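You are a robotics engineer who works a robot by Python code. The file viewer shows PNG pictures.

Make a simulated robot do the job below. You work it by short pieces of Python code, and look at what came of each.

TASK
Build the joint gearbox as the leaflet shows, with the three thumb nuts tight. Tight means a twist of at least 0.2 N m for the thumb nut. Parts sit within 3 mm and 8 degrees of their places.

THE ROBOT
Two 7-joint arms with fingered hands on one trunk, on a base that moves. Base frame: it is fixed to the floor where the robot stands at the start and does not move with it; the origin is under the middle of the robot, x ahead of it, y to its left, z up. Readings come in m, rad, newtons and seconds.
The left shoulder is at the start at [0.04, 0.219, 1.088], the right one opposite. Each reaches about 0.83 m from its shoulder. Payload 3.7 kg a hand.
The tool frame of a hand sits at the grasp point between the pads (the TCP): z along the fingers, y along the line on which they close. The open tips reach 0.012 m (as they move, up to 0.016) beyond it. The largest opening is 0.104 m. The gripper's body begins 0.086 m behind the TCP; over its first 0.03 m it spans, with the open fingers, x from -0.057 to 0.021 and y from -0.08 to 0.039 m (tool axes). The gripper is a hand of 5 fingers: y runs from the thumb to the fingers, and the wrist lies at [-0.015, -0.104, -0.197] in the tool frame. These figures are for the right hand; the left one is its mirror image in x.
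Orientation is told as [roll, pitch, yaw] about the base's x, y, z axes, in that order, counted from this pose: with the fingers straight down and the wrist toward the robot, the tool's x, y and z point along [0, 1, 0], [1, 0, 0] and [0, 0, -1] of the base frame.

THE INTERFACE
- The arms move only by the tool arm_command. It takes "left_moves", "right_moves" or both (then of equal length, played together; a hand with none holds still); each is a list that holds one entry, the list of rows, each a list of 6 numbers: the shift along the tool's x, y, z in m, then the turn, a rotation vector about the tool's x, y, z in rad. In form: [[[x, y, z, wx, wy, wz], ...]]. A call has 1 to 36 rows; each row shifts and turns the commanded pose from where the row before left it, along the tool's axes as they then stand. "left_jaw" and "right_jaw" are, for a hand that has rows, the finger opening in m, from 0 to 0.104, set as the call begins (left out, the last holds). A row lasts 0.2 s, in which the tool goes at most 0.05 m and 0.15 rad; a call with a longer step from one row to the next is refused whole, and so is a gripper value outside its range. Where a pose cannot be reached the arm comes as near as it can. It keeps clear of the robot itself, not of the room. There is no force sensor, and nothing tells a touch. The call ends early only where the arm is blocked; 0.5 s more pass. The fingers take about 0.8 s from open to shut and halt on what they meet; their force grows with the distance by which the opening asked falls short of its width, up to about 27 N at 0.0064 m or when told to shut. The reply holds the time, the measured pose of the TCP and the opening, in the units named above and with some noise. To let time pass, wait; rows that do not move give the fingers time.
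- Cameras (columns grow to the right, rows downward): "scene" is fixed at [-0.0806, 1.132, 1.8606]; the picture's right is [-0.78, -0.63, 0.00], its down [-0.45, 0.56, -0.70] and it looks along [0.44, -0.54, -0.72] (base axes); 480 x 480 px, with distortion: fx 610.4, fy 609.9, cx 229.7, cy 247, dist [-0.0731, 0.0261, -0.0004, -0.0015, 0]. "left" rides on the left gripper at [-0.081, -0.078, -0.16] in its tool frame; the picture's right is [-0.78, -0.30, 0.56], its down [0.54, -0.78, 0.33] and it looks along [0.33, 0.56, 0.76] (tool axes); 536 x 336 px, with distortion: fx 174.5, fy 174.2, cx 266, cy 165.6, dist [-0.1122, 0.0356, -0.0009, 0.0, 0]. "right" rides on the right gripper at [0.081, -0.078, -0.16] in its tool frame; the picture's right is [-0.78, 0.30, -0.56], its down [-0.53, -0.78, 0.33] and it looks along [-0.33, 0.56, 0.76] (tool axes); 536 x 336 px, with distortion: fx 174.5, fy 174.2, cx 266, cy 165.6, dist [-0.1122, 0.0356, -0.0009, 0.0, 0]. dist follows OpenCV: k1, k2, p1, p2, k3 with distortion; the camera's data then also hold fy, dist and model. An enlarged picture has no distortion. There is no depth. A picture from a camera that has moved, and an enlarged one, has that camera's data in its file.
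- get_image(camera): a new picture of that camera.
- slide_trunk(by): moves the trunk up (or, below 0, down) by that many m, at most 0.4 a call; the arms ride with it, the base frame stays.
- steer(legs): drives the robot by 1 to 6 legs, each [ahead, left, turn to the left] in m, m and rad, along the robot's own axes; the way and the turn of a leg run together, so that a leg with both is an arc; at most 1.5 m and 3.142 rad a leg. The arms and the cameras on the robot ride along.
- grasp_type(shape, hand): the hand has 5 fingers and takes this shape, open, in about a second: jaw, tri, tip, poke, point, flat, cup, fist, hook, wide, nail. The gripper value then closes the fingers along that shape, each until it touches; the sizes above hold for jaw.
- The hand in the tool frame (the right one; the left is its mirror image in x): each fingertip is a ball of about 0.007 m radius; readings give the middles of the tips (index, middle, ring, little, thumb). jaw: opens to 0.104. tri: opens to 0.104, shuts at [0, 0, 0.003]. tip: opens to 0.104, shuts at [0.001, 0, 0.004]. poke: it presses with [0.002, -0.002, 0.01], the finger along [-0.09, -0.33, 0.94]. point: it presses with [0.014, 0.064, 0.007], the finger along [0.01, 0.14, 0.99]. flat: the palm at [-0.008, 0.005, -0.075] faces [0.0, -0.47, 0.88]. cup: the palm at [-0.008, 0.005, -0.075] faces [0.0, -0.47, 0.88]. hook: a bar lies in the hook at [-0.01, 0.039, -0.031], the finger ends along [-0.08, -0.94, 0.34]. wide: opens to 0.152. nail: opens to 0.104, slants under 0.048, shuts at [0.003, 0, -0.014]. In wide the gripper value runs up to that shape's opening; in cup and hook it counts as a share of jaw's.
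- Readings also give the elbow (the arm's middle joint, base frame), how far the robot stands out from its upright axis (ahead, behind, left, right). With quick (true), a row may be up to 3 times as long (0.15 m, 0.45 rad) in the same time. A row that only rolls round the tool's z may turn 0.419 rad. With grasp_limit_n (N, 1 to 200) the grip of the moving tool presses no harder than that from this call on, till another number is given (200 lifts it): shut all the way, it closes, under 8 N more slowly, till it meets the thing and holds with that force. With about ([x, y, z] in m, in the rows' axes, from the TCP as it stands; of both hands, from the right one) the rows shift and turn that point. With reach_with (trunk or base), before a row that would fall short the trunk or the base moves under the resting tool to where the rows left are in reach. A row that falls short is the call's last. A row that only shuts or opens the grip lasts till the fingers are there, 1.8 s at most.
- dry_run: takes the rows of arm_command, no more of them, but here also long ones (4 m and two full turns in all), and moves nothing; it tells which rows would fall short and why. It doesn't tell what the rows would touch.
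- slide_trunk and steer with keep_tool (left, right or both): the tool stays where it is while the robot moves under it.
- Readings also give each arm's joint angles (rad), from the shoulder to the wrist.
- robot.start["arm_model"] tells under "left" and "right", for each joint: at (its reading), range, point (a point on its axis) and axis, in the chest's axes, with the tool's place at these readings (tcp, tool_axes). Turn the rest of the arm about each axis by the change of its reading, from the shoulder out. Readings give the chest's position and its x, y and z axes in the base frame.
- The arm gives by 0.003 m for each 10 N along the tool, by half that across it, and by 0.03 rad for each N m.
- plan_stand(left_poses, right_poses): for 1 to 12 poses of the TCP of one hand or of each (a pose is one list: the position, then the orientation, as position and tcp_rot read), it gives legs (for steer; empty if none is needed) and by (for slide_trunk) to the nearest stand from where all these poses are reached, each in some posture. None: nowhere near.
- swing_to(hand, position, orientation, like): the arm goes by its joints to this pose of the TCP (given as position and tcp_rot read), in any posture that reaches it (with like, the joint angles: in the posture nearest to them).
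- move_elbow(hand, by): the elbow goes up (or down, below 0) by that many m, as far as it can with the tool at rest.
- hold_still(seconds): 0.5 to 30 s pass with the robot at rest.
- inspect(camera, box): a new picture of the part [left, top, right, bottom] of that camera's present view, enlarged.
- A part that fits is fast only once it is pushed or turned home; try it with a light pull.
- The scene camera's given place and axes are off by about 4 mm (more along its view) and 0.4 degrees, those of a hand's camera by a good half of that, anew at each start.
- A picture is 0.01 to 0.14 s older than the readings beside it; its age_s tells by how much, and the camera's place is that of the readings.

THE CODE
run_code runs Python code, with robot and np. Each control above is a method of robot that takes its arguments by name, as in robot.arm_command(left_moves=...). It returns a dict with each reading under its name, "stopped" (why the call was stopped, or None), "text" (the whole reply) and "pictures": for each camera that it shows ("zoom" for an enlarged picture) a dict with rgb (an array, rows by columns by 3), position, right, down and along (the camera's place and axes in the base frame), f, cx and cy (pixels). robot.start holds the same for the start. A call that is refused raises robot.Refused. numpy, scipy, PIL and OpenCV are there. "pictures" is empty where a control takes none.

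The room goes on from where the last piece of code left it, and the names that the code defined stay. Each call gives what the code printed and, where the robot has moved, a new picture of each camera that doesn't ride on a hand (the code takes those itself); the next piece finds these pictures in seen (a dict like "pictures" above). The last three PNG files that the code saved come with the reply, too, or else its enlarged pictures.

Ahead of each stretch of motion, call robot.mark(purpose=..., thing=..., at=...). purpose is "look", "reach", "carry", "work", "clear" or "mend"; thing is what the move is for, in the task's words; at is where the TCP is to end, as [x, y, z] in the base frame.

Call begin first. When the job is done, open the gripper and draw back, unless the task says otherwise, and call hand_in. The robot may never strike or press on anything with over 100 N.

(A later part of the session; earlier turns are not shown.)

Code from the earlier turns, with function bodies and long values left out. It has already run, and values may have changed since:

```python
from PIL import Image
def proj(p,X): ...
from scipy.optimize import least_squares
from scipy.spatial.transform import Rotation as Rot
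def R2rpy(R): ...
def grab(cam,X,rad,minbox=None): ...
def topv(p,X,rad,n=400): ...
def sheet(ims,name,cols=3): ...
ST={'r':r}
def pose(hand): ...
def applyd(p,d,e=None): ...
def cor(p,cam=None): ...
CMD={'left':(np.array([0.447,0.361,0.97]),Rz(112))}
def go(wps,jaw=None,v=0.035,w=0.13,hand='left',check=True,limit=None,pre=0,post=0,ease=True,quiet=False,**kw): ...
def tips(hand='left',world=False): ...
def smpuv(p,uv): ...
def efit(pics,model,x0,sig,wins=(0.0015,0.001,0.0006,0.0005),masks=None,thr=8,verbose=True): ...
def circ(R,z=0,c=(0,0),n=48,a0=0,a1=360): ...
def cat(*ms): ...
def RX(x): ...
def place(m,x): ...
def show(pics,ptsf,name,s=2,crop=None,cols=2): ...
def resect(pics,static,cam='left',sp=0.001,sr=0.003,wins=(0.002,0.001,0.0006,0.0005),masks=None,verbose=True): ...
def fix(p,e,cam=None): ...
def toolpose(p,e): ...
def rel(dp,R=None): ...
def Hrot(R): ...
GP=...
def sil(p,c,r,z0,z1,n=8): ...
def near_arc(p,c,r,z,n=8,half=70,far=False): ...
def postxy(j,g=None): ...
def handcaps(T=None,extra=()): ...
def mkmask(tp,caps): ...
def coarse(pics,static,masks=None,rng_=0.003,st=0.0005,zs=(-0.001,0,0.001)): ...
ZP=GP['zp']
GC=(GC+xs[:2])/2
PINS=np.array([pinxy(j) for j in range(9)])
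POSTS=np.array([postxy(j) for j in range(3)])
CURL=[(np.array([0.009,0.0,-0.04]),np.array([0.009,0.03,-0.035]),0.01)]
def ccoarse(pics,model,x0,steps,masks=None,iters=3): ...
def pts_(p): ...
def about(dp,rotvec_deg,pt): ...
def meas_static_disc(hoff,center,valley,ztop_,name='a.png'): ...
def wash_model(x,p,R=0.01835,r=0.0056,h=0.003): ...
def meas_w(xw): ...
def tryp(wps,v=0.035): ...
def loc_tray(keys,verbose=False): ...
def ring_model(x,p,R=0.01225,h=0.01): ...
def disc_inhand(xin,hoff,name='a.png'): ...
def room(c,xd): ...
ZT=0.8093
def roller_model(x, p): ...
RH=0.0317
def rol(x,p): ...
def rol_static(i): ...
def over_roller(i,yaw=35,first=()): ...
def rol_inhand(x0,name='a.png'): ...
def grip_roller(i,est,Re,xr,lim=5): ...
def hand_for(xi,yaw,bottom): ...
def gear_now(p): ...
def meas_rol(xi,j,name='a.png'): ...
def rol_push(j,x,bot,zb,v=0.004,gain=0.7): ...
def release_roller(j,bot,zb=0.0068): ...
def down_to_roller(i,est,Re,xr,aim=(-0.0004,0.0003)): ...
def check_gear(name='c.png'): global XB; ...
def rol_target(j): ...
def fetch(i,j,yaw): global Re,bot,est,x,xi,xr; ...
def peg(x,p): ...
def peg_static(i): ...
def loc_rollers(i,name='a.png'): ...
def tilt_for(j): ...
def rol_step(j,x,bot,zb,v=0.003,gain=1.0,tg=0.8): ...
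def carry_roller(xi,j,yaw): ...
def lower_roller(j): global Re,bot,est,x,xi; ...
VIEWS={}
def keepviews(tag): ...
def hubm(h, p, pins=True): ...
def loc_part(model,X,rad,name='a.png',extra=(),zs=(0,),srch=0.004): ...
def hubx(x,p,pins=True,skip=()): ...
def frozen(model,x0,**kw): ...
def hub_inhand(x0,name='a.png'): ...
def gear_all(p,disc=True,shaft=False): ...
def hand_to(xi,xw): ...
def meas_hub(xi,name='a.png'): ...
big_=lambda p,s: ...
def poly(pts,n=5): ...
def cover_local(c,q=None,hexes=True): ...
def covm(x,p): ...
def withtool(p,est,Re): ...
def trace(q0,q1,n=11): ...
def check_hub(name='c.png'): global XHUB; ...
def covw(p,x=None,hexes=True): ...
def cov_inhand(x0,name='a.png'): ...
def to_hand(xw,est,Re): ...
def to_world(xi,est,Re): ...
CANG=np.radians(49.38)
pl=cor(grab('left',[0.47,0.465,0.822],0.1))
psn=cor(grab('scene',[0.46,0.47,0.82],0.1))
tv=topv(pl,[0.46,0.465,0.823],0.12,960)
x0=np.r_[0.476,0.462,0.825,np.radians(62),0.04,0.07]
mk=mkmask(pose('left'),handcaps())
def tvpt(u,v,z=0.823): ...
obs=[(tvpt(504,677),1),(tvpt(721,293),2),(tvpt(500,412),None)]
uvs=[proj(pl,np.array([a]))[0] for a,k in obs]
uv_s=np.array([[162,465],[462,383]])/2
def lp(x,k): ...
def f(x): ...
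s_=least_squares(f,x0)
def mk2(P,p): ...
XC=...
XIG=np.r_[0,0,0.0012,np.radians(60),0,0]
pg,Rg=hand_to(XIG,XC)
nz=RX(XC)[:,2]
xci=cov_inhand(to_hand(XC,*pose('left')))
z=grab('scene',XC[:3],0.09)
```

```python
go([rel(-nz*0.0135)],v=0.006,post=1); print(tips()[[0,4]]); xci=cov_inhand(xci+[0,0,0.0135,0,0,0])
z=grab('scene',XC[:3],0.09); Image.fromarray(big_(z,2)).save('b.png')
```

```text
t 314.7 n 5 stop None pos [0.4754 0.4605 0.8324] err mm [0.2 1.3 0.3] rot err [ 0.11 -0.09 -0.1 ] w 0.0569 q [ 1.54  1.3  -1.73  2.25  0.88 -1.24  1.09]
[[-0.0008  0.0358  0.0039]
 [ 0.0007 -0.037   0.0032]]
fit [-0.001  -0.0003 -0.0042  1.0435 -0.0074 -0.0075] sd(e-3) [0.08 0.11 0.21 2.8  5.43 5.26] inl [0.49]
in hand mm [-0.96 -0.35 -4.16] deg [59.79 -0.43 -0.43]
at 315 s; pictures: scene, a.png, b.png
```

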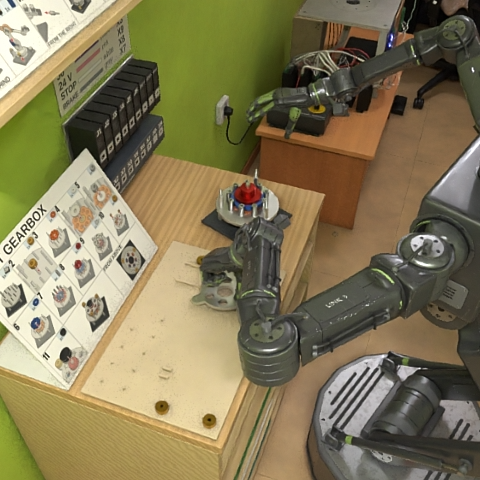

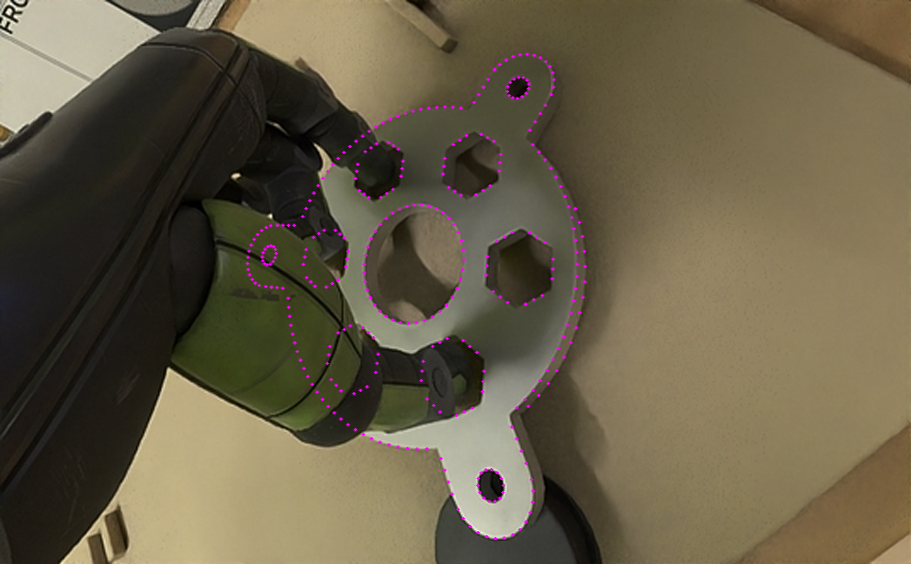

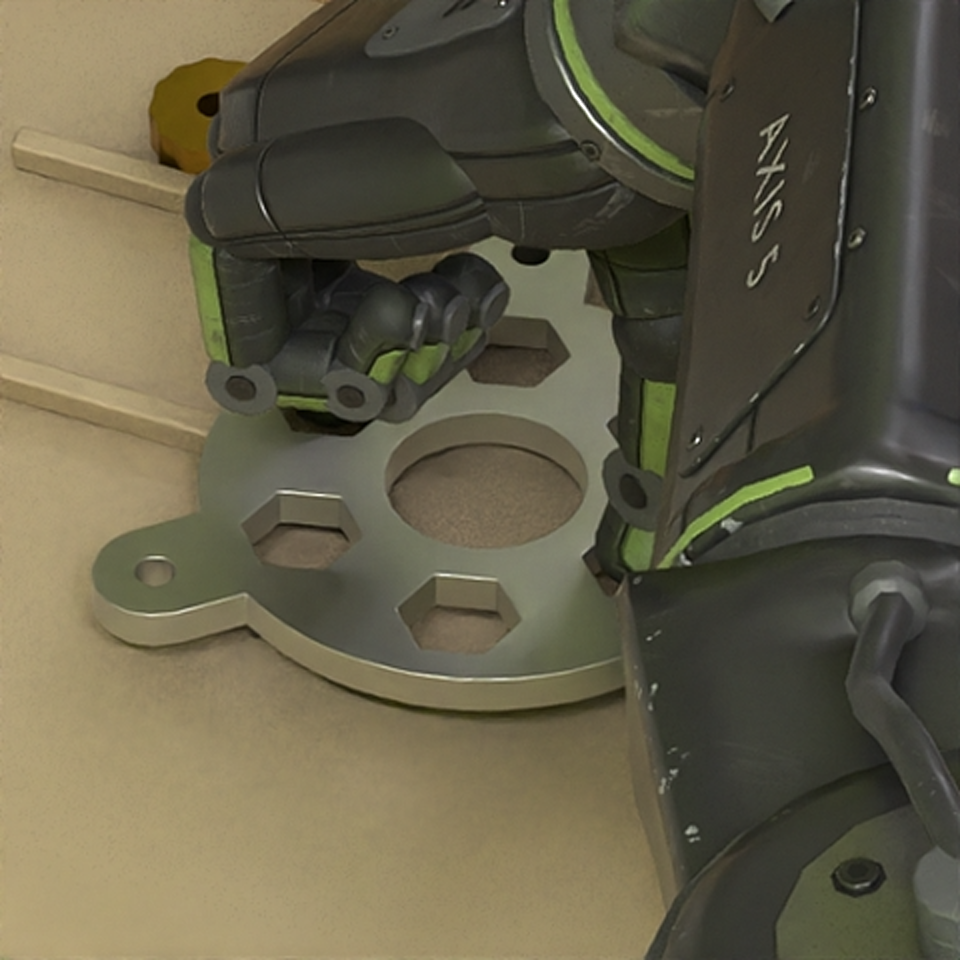

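```python
H=Hrot(CMD['left'][1])
go([rel(H@[-0.0003,-0.0003,-0.0047])],v=0.003,post=1); xci=cov_inhand(xci+[0,0,0.0047,0,0,0],'b.png')
if abs(xci[2]-0.0005)<0.0015 and abs(xci[1])<0.001:
    go([],jaw=0.0,limit=14,post=1); print(tips()[[0,4]]); xci=cov_inhand(xci)
```

```text
t 315.5 n 3 stop None pos [0.4748 0.4592 0.8265] err mm [ 0.4 -0.2 -0.9] rot err [ 0.11 -0.09 -0.1 ] w 0.0569 q [ 1.52  1.29 -1.74  2.25  0.87 -1.23  1.1 ]
fit [-0.0001  0.0004  0.0009  1.0423 -0.0107 -0.0074] sd(e-3) [0.09 0.11 0.22 2.95 5.69 5.5 ] inl [0.46]
in hand mm [-0.14  0.39  0.88] deg [59.72 -0.62 -0.42]
t 316.6 n 1 stop None pos [0.4749 0.4592 0.8263] err mm [ 0.5 -0.2 -1.1] rot err [ 0.11 -0.09 -0.1 ] w 0.0474 q [ 1.52  1.29 -1.74  2.25  0.87 -1.23  1.1 ]
[[ 0.0009  0.0311  0.0035]
 [-0.0006 -0.0323  0.0036]]
fit [ 0.0002  0.0001  0.0015  1.0502 -0.0121 -0.0043] sd(e-3) [0.09 0.11 0.22 2.85 5.69 4.97] inl [0.48]
in hand mm [0.21 0.15 1.45] deg [60.17 -0.69 -0.25]
at 317 s; pictures: scene, b.png, a.png
```

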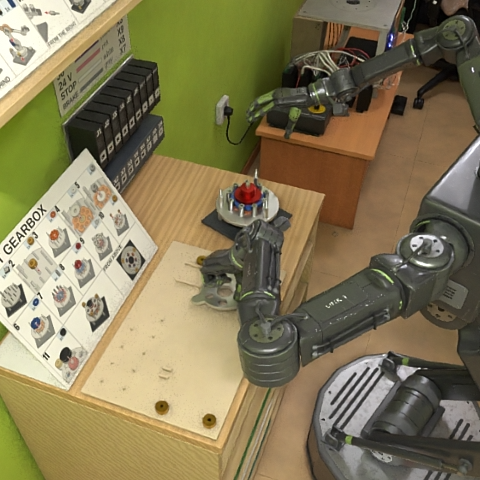

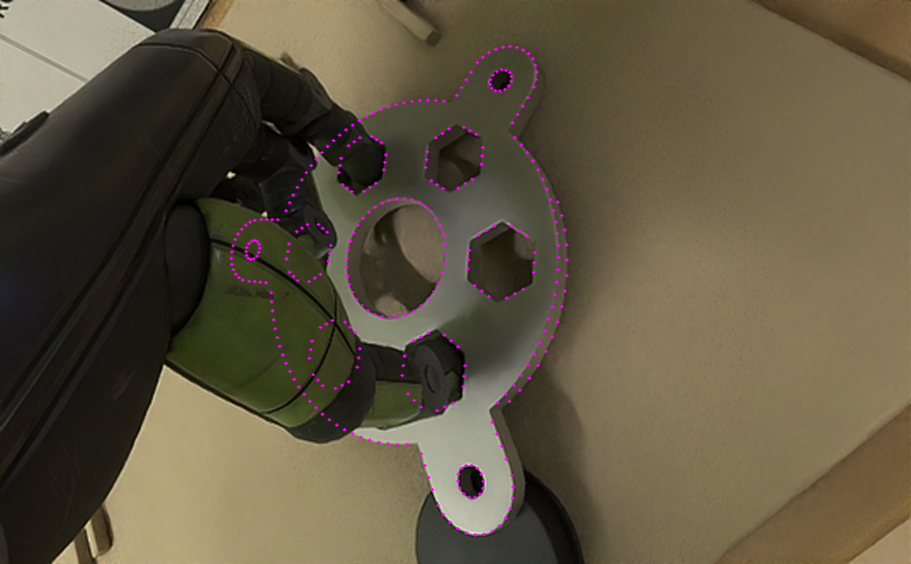

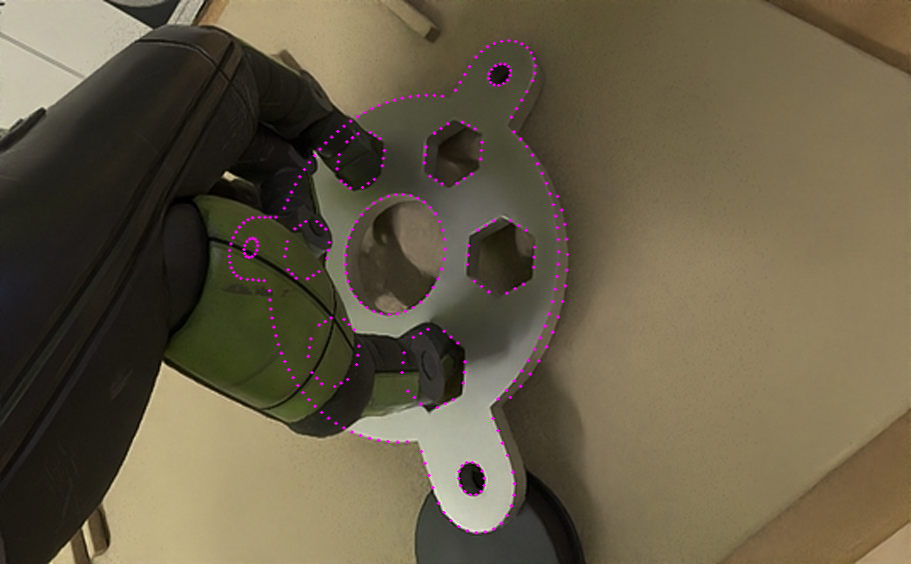

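```python
robot.mark(purpose='carry',thing='grey cover',at=[float(GC[0]),float(GC[1]),0.90])
pa,Ra=hand_to(xci,np.r_[0.478,0.457,0.843,np.radians(61),0,0])
go([rel([0,0,0.005]),(pa,Ra)],v=0.007,w=0.05,post=1); print(tips()[[0,4]]); xa=cov_inhand(xci,'b.png')
ST['r']=robot.hold_still(seconds=2.5); print(tips()[[0,4]]); xci=cov_inhand(xa)
```

```text
t 318.2 n 6 stop None pos [0.4785 0.4553 0.8413] err mm [ 0.7 -1.6 -0.2] rot err [ 0.23 -0.07 -0.03] w 0.0474 q [ 1.51  1.39 -1.71  2.28  0.86 -1.09  1.1 ]
[[ 0.0009  0.0311  0.0035]
 [-0.0006 -0.0323  0.0036]]
fit [ 0.0002  0.0006  0.0013  1.0457 -0.014  -0.0003] sd(e-3) [0.09 0.13 0.23 3.08 5.26 5.3 ] inl [0.42]
in hand mm [0.2  0.57 1.34] deg [59.92 -0.8  -0.02]
[[ 0.0009  0.0311  0.0035]
 [-0.0006 -0.0323  0.0036]]
fit [ 0.0002  0.0006  0.0013  1.0456 -0.0137 -0.0007] sd(e-3) [0.09 0.13 0.23 3.03 5.18 5.23] inl [0.43]
in hand mm [0.21 0.61 1.29] deg [59.91 -0.79 -0.04]
at 321 s; pictures: scene, b.png, a.png
```

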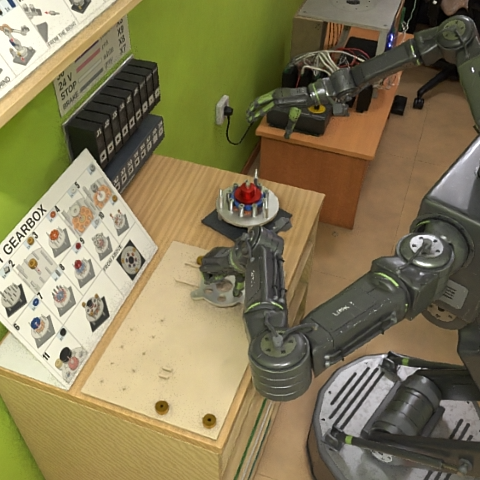

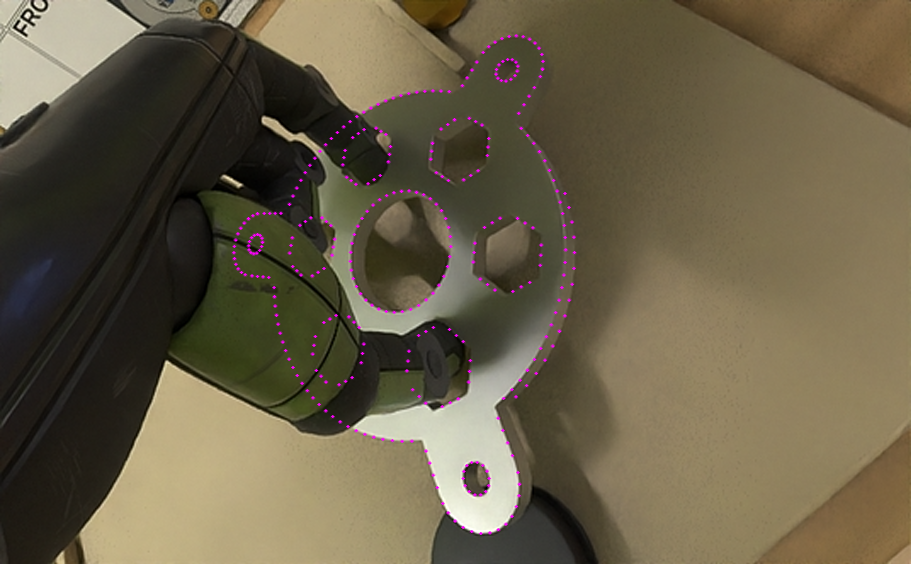

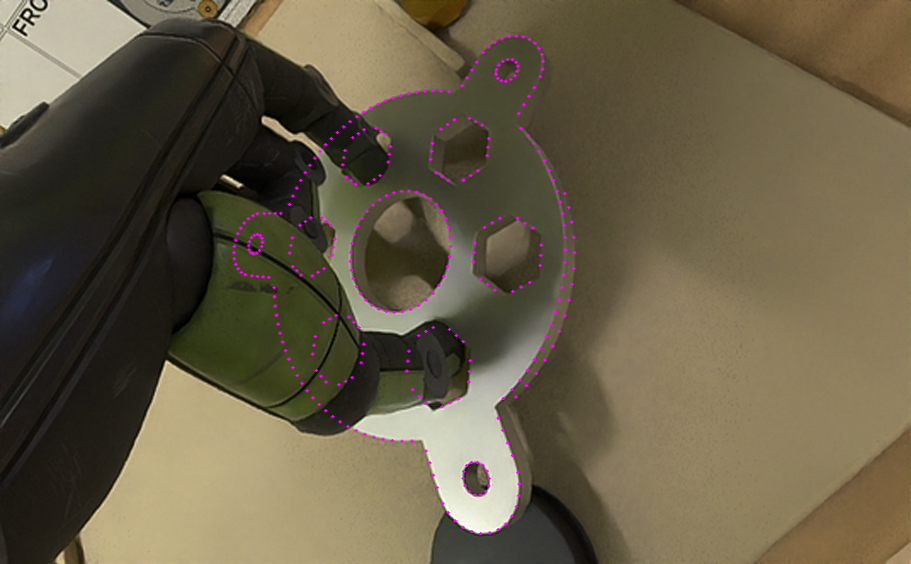

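```python
def gear_cov(p):
    "static features seen with the cover held above"
    g=GP; z=g['zp']; ms=[circ(g['Rpl'],z,GC,120)]
    for j in range(3):
        q=postxy(j,g); ms+=[sil(p,q,g['rq'],z+0.002,z+g['hq']-0.001,9),near_arc(p,q,g['rq'],z,6),near_arc(p,q,g['rq'],z+g['hq'],8,90),sil(p,q,g['rs'],z+g['hq']+0.008,z+g['hs']-0.003,5)]
    for j in range(9):
        d=p['position'][:2]-GC; d/=np.linalg.norm(d)
        if (PINS[j]-GC)@d>0.018: ms+=[near_arc(p,PINS[j],0.0069,z+RH,8,85),sil(p,PINS[j],0.007,z+0.002,z+RH-0.002,6)]
    return cat(*ms)
def cov_mask(x):
    R=RX(x)
    def m(P,p):
        C=R.T@(p['position']-x[:3]); Q=(P-x[:3])@R; ok=np.ones(len(P),bool)
        for zz in(0,-0.007):
            t=(zz-Q[:,2])/(C[2]-Q[:,2]); X=Q+(C-Q)*t[:,None]; hit=np.hypot(X[:,0],X[:,1])<0.0555
            for k in range(3):
                for rr in(0.055,0.066): hit|=np.hypot(X[:,0]-rr*np.cos(k*2*np.pi/3),X[:,1]-rr*np.sin(k*2*np.pi/3))<0.0135
            ok&=~(hit&(t>0))
        return ok
    return m
def meas_cov(xi,name='a.png'):
    tp=pose('left'); xw=to_world(xi,*tp); m1=mkmask(tp,handcaps(extra=CURL)); m2=cov_mask(xw); mk=lambda P,p:m1(P,p)&m2(P,p); out={}
    for cam,rad,X in(('left',0.088,[*GC,0.89]),('right',0.075,[GC[0],GC[1],0.895])):
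        p=grab(cam,X,rad); d=coarse([cor(p)],gear_cov,mk,0.003,zs=(-0.0015,0,0.0015)); pre=applyd(p,np.zeros(6),np.r_[-d,0,0,0])
        e=resect([pre],gear_cov,cam,sp=0.0015,sr=0.003,wins=(0.001,0.0007,0.0005),masks=mk,verbose=False); e[:3]-=d; out[cam]=fix(p,e)
        if cam=='left': est,Re=toolpose(p,e); print('true',est.round(4),'true-cmd mm',((est-CMD['left'][0])*1000).round(1),'rot',np.degrees(Rot.from_matrix(Re@CMD['left'][1].T).as_rotvec()).round(2))
    x0=to_world(xi,est,Re); ps=[out['left'],out['right']]
    x=efit(ps,frozen(lambda x,q:covw(q,x),x0),x0,[.001,.001,.001,.02,.02,.02],wins=(0.0015,0.001,0.0006,0.0005),masks=mkmask((est,Re),handcaps(extra=CURL)))
    xn=to_hand(x,est,Re); ears=np.array([x[:3]+RX(x)@[0.066*np.cos(k*2*np.pi/3),0.066*np.sin(k*2*np.pi/3),-0.007] for k in range(3)])
    print('centre-GC',((x[:2]-GC)*1000).round(2),'underside over plate',((ears[:,2]-ZP)*1000).round(1),'angle err',round(np.degrees(x[3]-CANG),2),'tilt',np.degrees(x[4:]).round(2),'| in hand',(xn[:3]*1000).round(2),np.degrees(xn[3:]).round(1))
    print('ear-stud',((ears[:,:2]-np.array(POSTS)[[1,2,0]])*1000).round(2).tolist())
    show(ps,lambda p:np.vstack([covw(p,x)[0],gear_cov(p)[0][mk(gear_cov(p)[0],p)]]),name,s=1.8); return xn,x,est,Re
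hov,Rp=hand_to(xci,np.r_[GC,0.927,CANG,0,0]); p,R=CMD['left']; print(hov,np.degrees(R2rpy(Rp)))
def slerp(Ra,Rb,s): return Ra@Rot.from_rotvec(s*Rot.from_matrix(Ra.T@Rb).as_rotvec()).as_matrix()
m1=0.9*p+0.1*hov; m1[2]=0.905; m2=0.6*p+0.4*hov; m2[2]=0.957; m3=0.12*p+0.88*hov; m3[2]=0.962
go([(m1,slerp(R,Rp,0.15)),(m2,slerp(R,Rp,0.5)),(m3,slerp(R,Rp,0.9)),(hov+[0,0,0.022],Rp),(hov,Rp)],v=0.022,post=2)
xci,x,est,Re=meas_cov(xci)
```

```text
[0.5929 0.2252 0.9257] [  0.7856   0.0405 -10.5271]
t 325.7 n 19 stop None pos [0.5924 0.2256 0.9261] err mm [-0.5  0.4  0.4] rot err [ 0.13 -0.01  0.21] w 0.0474 q [ 1.69  0.56 -1.6   1.81  1.09 -1.3   1.14]
true [0.5924 0.2244 0.9245] true-cmd mm [-0.5 -0.8 -1.2] rot [ 0.09 -0.19  0.26]
fit [ 0.5927  0.225   0.9258  0.8644  0.0018 -0.0056] sd(e-3) [0.05 0.07 0.06 1.42 1.46 2.  ] inl [0.48, 0.48]
centre-GC [-0.51 -0.68] underside over plate [60.3 59.7 60. ] angle err 0.15 tilt [ 0.1  -0.32] | in hand [0.2  0.72 1.31] [59.8 -0.8 -0.2]
ear-stud [[-0.6, -0.56], [-0.5, -0.84], [-0.31, -0.61]]
at 326 s; pictures: scene, a.png
```

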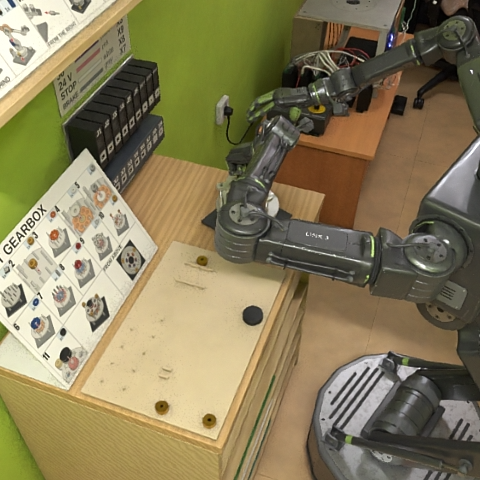

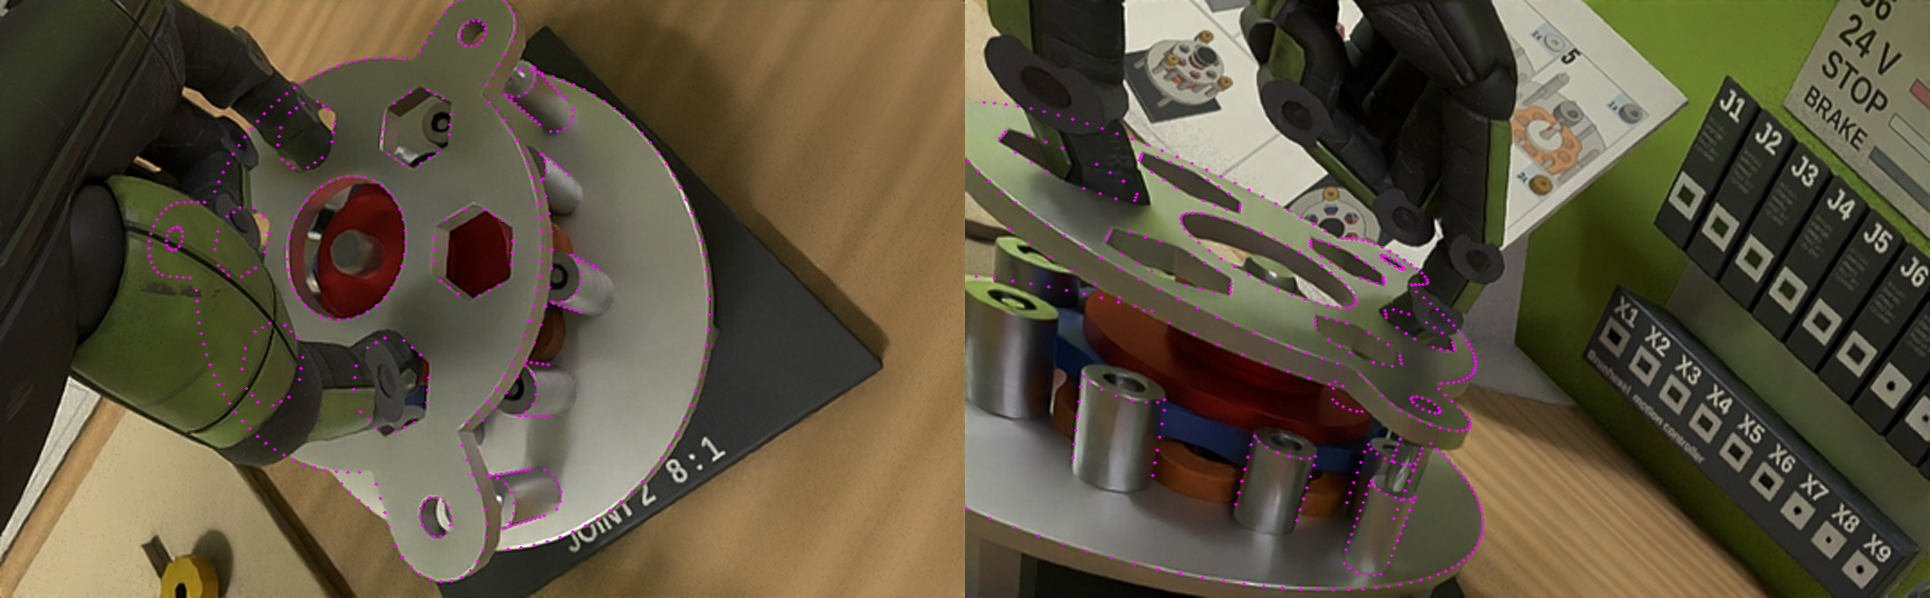

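```python
go([about([0.0004,0.0007,-0.0015],[0,0.25,-0.12],x[:3]),about([0.0004,0.0007,-0.0058],[0,0.25,-0.12],x[:3])],v=0.0025,post=1); xci,x,est,Re=meas_cov(xci)
```

```text
t 326.7 n 5 stop None pos [0.5925 0.2258 0.9202] err mm [-0.8 -0.1  0.3] rot err [-0.17 -0.03  0.33] w 0.0474 q [ 1.68  0.57 -1.6   1.81  1.08 -1.29  1.14]
true [0.5924 0.225  0.918 ] true-cmd mm [-0.9 -0.9 -1.9] rot [-0.16  0.01  0.4 ]
fit [ 0.5926  0.2256  0.9197  0.8664 -0.002   0.0034] sd(e-3) [0.05 0.07 0.07 1.53 1.48 2.15] inl [0.45, 0.43]
centre-GC [-0.54 -0.16] underside over plate [53.6 54.1 53.9] angle err 0.26 tilt [-0.11  0.19] | in hand [0.16 0.61 1.71] [59.9 -0.7 -0.1]
ear-stud [[-0.8, 0.03], [-0.62, -0.47], [-0.27, -0.07]]
at 327 s; pictures: scene, a.png
```

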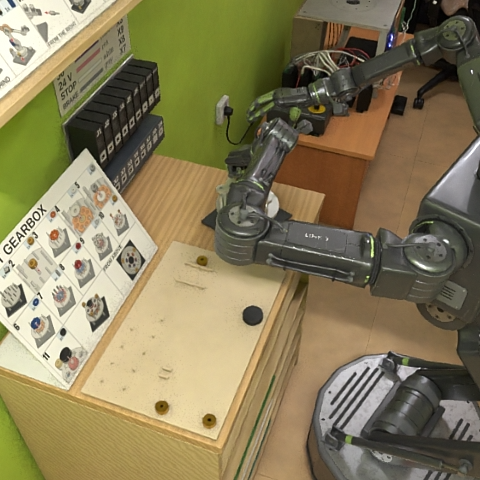

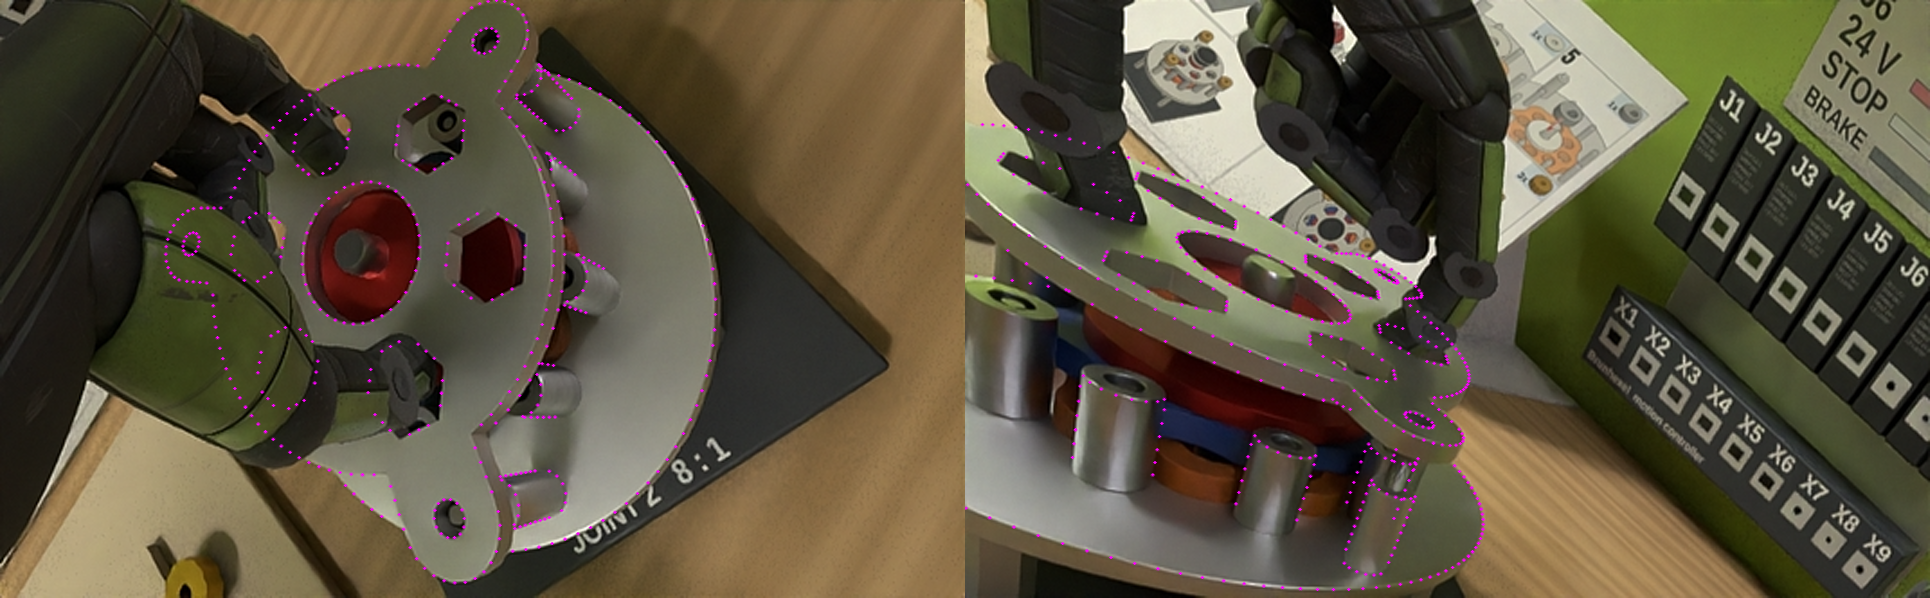

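```python
go([about([0.0004,0.0001,-0.002],[0,-0.1,-0.2],x[:3]),about([0.0005,0.0001,-0.0065],[0,-0.1,-0.2],x[:3])],v=0.003,post=1); xci,x,est,Re=meas_cov(xci)
```

```text
t 327.8 n 5 stop None pos [0.594  0.2256 0.912 ] err mm [ 0.2 -0.4 -1.4] rot err [-0.15  0.19  0.13] w 0.0474 q [ 1.66  0.57 -1.6   1.81  1.07 -1.27  1.13]
true [0.5931 0.2254 0.9117] true-cmd mm [-0.7 -0.6 -1.7] rot [-0.09  0.08  0.05]
fit [0.5934 0.226  0.9129 0.8566 0.0009 0.0029] sd(e-3) [0.05 0.07 0.07 1.49 1.55 2.13] inl [0.45, 0.49]
centre-GC [0.21 0.27] underside over plate [47.1 47.3 47. ] angle err -0.3 tilt [0.05 0.17] | in hand [0.2  0.68 1.22] [59.9 -0.6 -0.1]
ear-stud [[0.45, 0.05], [0.26, 0.61], [-0.13, 0.16]]
at 328 s; pictures: scene, a.png
```

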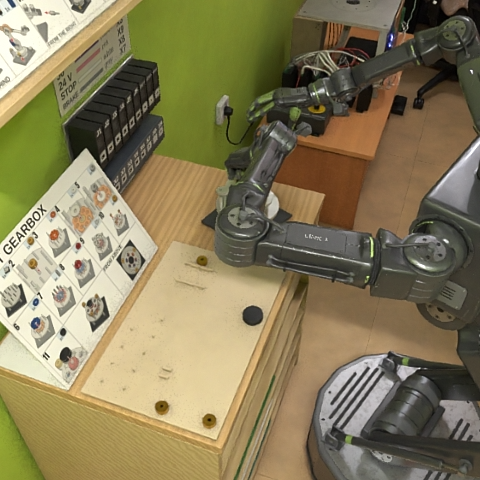

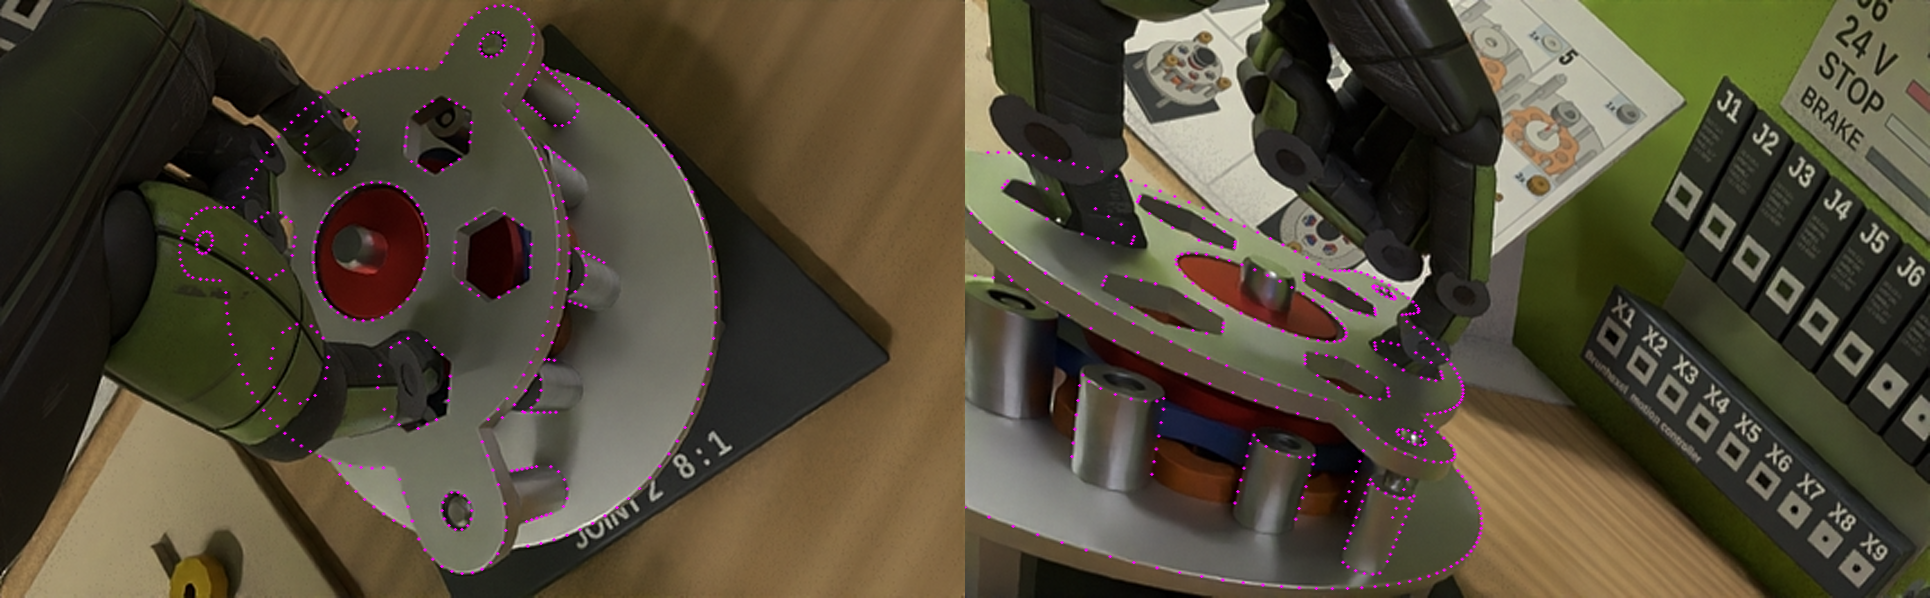

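```python
go([about([-0.0001,-0.0002,-0.0092],[0,0,0.1],x[:3])],v=0.0035,post=1); xci,x,est,Re=meas_cov(xci)
NUT0={'n0':[0.5785,0.4154],'n1':[0.392,0.755],'n2':[0.305,0.722],'knob':[0.39,0.467]}
SP={k:cor(grab('scene',[*v,0.82],0.025)) for k,v in NUT0.items()}
sheet([big_(SP[k],1) for k in SP],'b.png',4)
sheet([topv(SP[k],[*NUT0[k],0.8235],0.03,480) for k in SP],'c.png',4)
```

```text
t 328.9 n 5 stop None pos [0.5938 0.2259 0.9038] err mm [ 0.1  0.1 -0.4] rot err [-0.15  0.19  0.03] w 0.0474 q [ 1.65  0.57 -1.61  1.81  1.05 -1.26  1.14]
true [0.5926 0.2252 0.9023] true-cmd mm [-1.1 -0.6 -1.9] rot [-0.03  0.17 -0.07]
fit [ 0.5929  0.2258  0.9038  0.8555 -0.005   0.0026] sd(e-3) [0.05 0.08 0.08 1.67 1.74 2.21] inl [0.39, 0.4]
centre-GC [-0.33  0.13] underside over plate [37.6 38.1 38.2] angle err -0.36 tilt [-0.29  0.15] | in hand [0.13 0.69 1.51] [59.8 -1.  -0.3]
ear-stud [[-0.03, -0.17], [-0.27, 0.51], [-0.74, -0.04]]
at 329 s; pictures: scene, a.png, b.png, c.png
```

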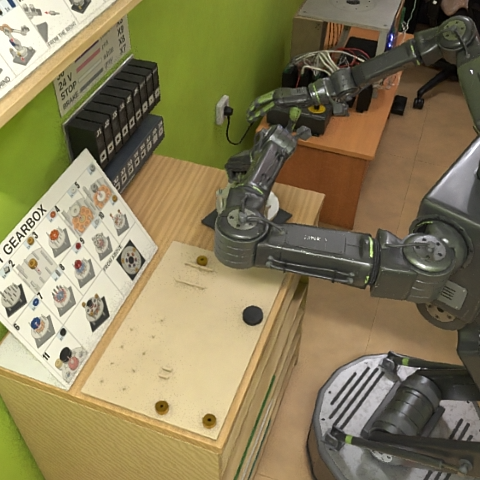

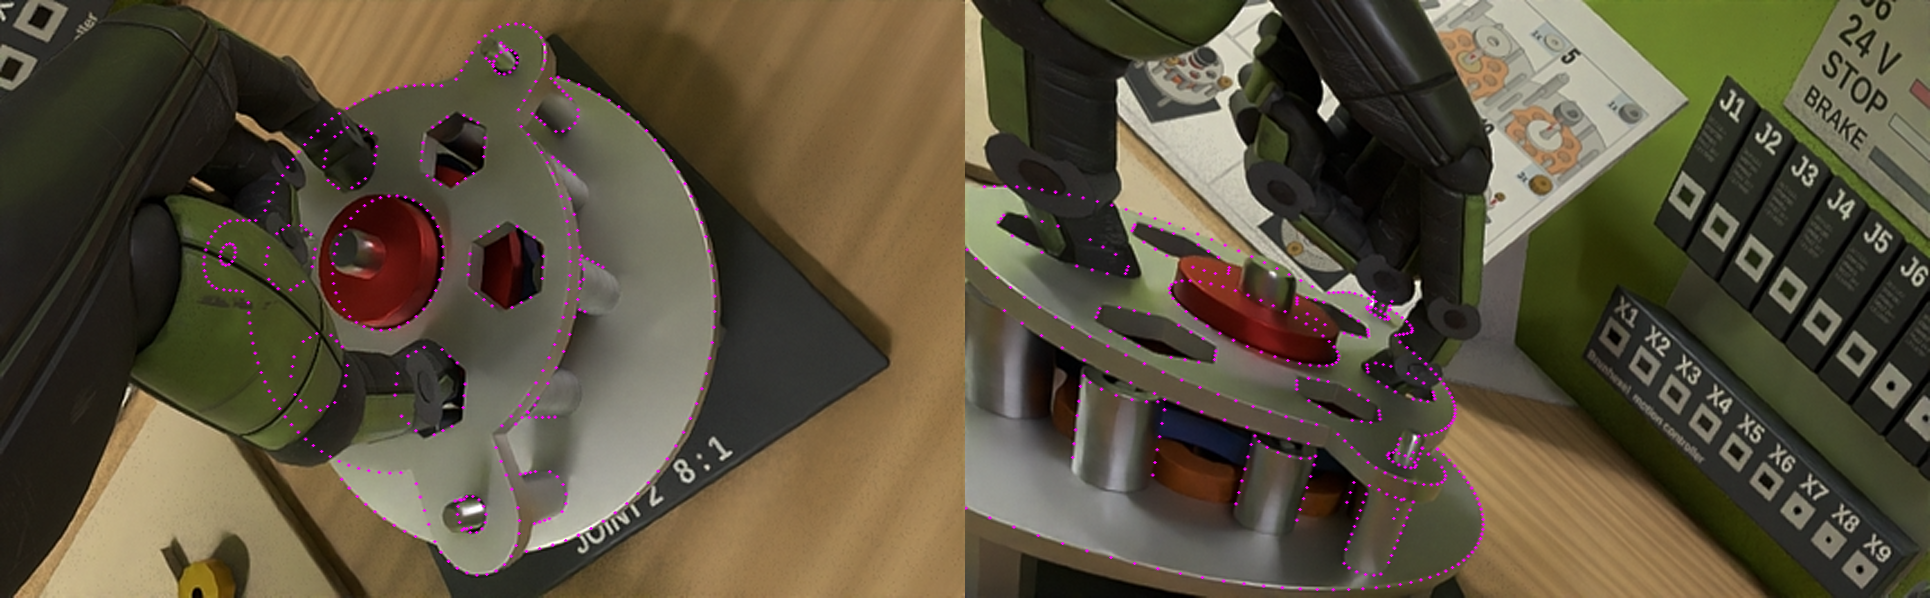

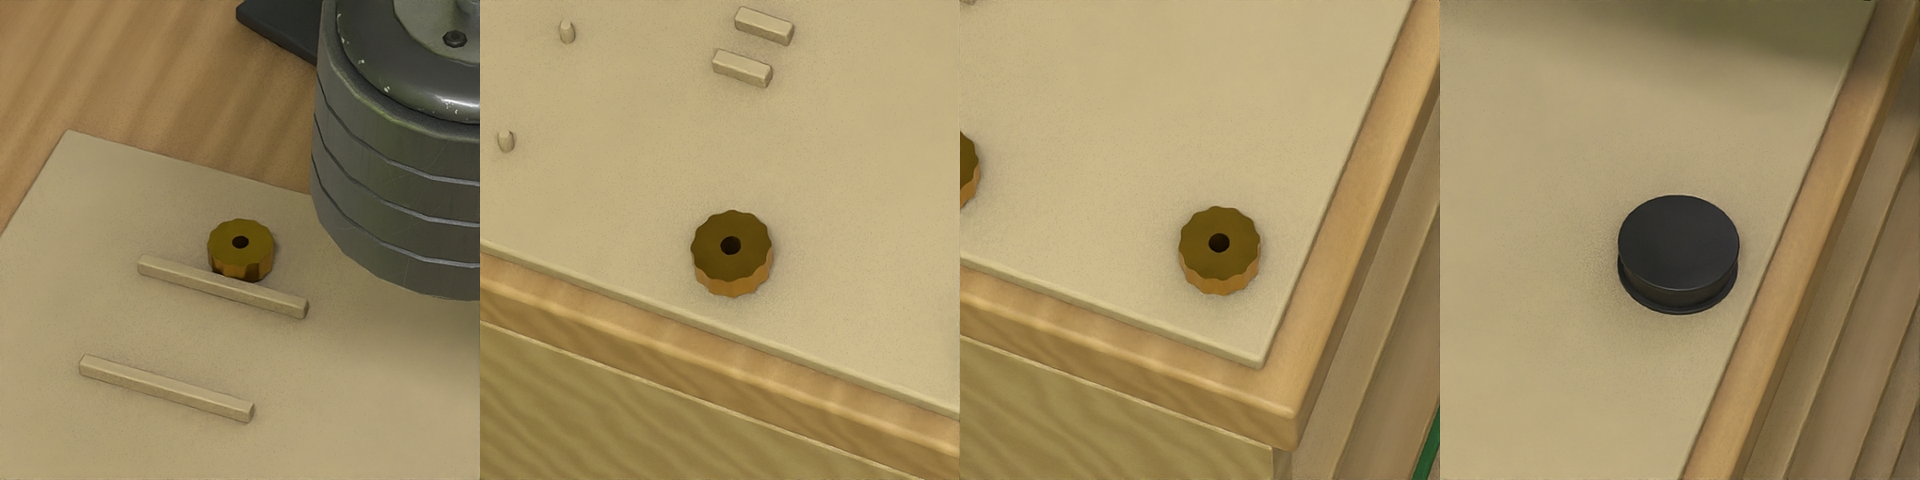

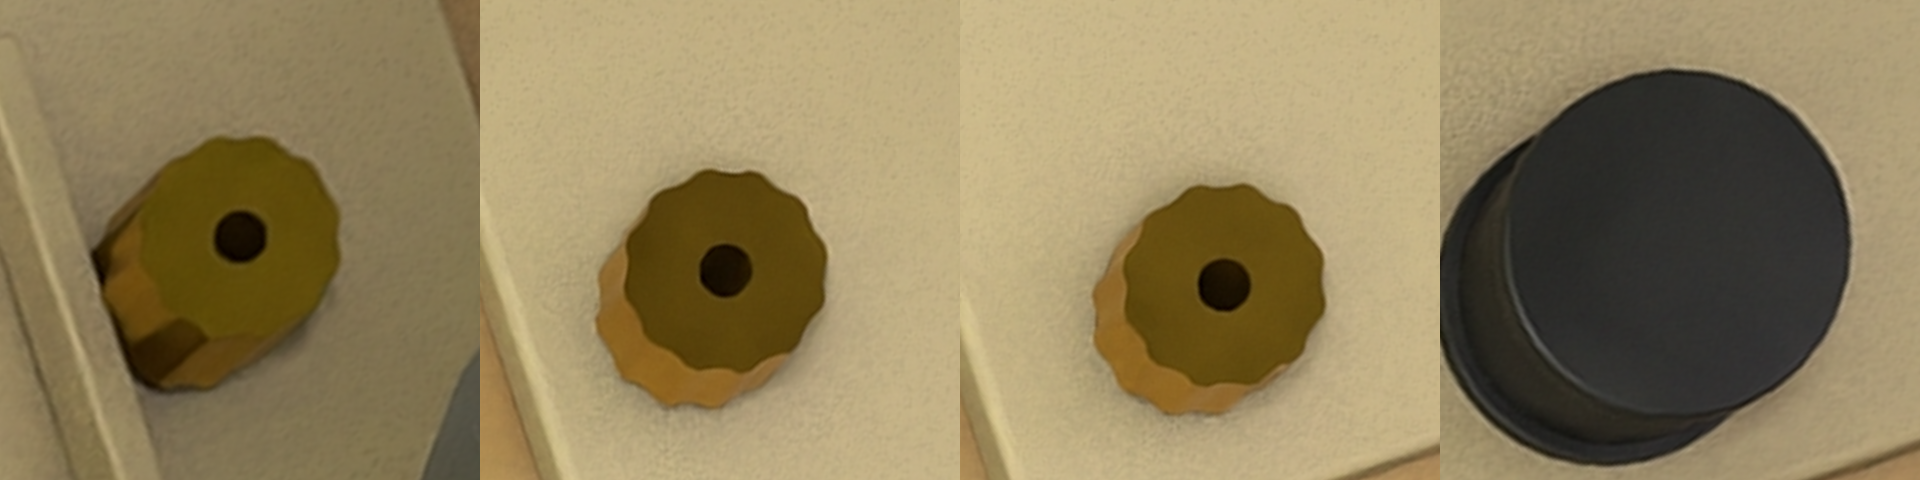

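```python
NS=dict(R=0.0125,amp=0.00035,rh=0.0032,t=0.010)
def nut_local(c,q=None,N=12):
    th=np.linspace(0,2*np.pi,96,endpoint=False); r=c['R']+c['amp']*np.cos(N*th); dr=-c['amp']*N*np.sin(N*th)
    U=np.c_[np.cos(th),np.sin(th),0*th]; V_=np.c_[-np.sin(th),np.cos(th),0*th]; P=U*r[:,None]; T=V_*r[:,None]+U*dr[:,None]; T/=np.linalg.norm(T,axis=1)[:,None]
    ms=[(P,T),circ(c['rh'],0,(0,0),20)]
    if q is not None:
        D=q['position'][:2]-P[:,:2]; ok=(U[:,:2]*D).sum(1)/np.linalg.norm(D,axis=1)>0.35
        ms.append((P[ok]-[0,0,c['t']],T[ok]))
    return cat(*ms)
def nutw(x,p,c=None): return place(nut_local(c or NS,{'position':RX(x).T@(p['position']-x[:3])}),x)
def best_phase(pics,x,masks=None):
    sc=[]
    for a in np.radians(np.arange(0,30,1.5)):
        xx=x.copy(); xx[3]=a; s=0
        for p in pics:
            P,T=nutw(xx,p); uv=proj(p,P); t=proj(p,P+T*1e-4)-uv; t/=np.linalg.norm(t,axis=1)[:,None]+1e-12; n=np.c_[t[:,1],-t[:,0]]
            d=np.nan_to_num(np.linalg.norm(smpuv(p,uv+n*0.9)-smpuv(p,uv-n*0.9),axis=-1))
            if masks is not None: d=d*masks(P,p)
            s+=d.sum()
        sc.append((s,a))
    return max(sc)[1]
pv=[SP['n1'],withtool(VIEWS['r4h']['nut1'],*VIEWS['r4h']['tool']),withtool(VIEWS['cov']['nut1'],*VIEWS['cov']['tool'])]
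x0=np.r_[0.3882,0.7543,0.8235,0,0,0]
x0=ccoarse(pv,frozen(nutw,x0),x0,[.0015,.0015,.003,0.15,0,0]); x0[3]=best_phase(pv,x0); print(x0)
nk=['R','amp','rh','t']; xf=x0.copy()
def nm(x,p):
    c=dict(NS); c.update(zip(nk,x[6:])); q={'position':RX(xf).T@(p['position']-xf[:3])}
    P0_,_=nut_local(NS); th=np.linspace(0,2*np.pi,96,endpoint=False); U=np.c_[np.cos(th),np.sin(th)]; D=q['position'][:2]; ok=U@D/np.linalg.norm(D)>0.4
    P,T=nut_local(c); return place(cat((P,T),(P[:96][ok]-[0,0,c['t']],T[:96][ok])),x)
xn1=efit(pv,nm,np.r_[x0,[NS[k] for k in nk]],[.001,.001,.002,.05,0,0,.0005,.0002,.0005,.002],wins=(0.0015,0.001,0.0006,0.0005))
show(pv,lambda p:nm(xn1,p)[0],'a.png',s=2.5,crop=300,cols=3)
```

```text
[0.3884 0.7542 0.8226 0.2094 0.     0.    ]
fit [0.3885 0.7542 0.8227 0.2055 0.     0.     0.0126 0.0004 0.0033 0.01  ] sd(e-3) [0.03 0.03 0.04 6.8  0.   0.   0.02 0.03 0.05 0.1 ] inl [0.9, 0.99, 0.72]
at 329 s; pictures: a.png
```

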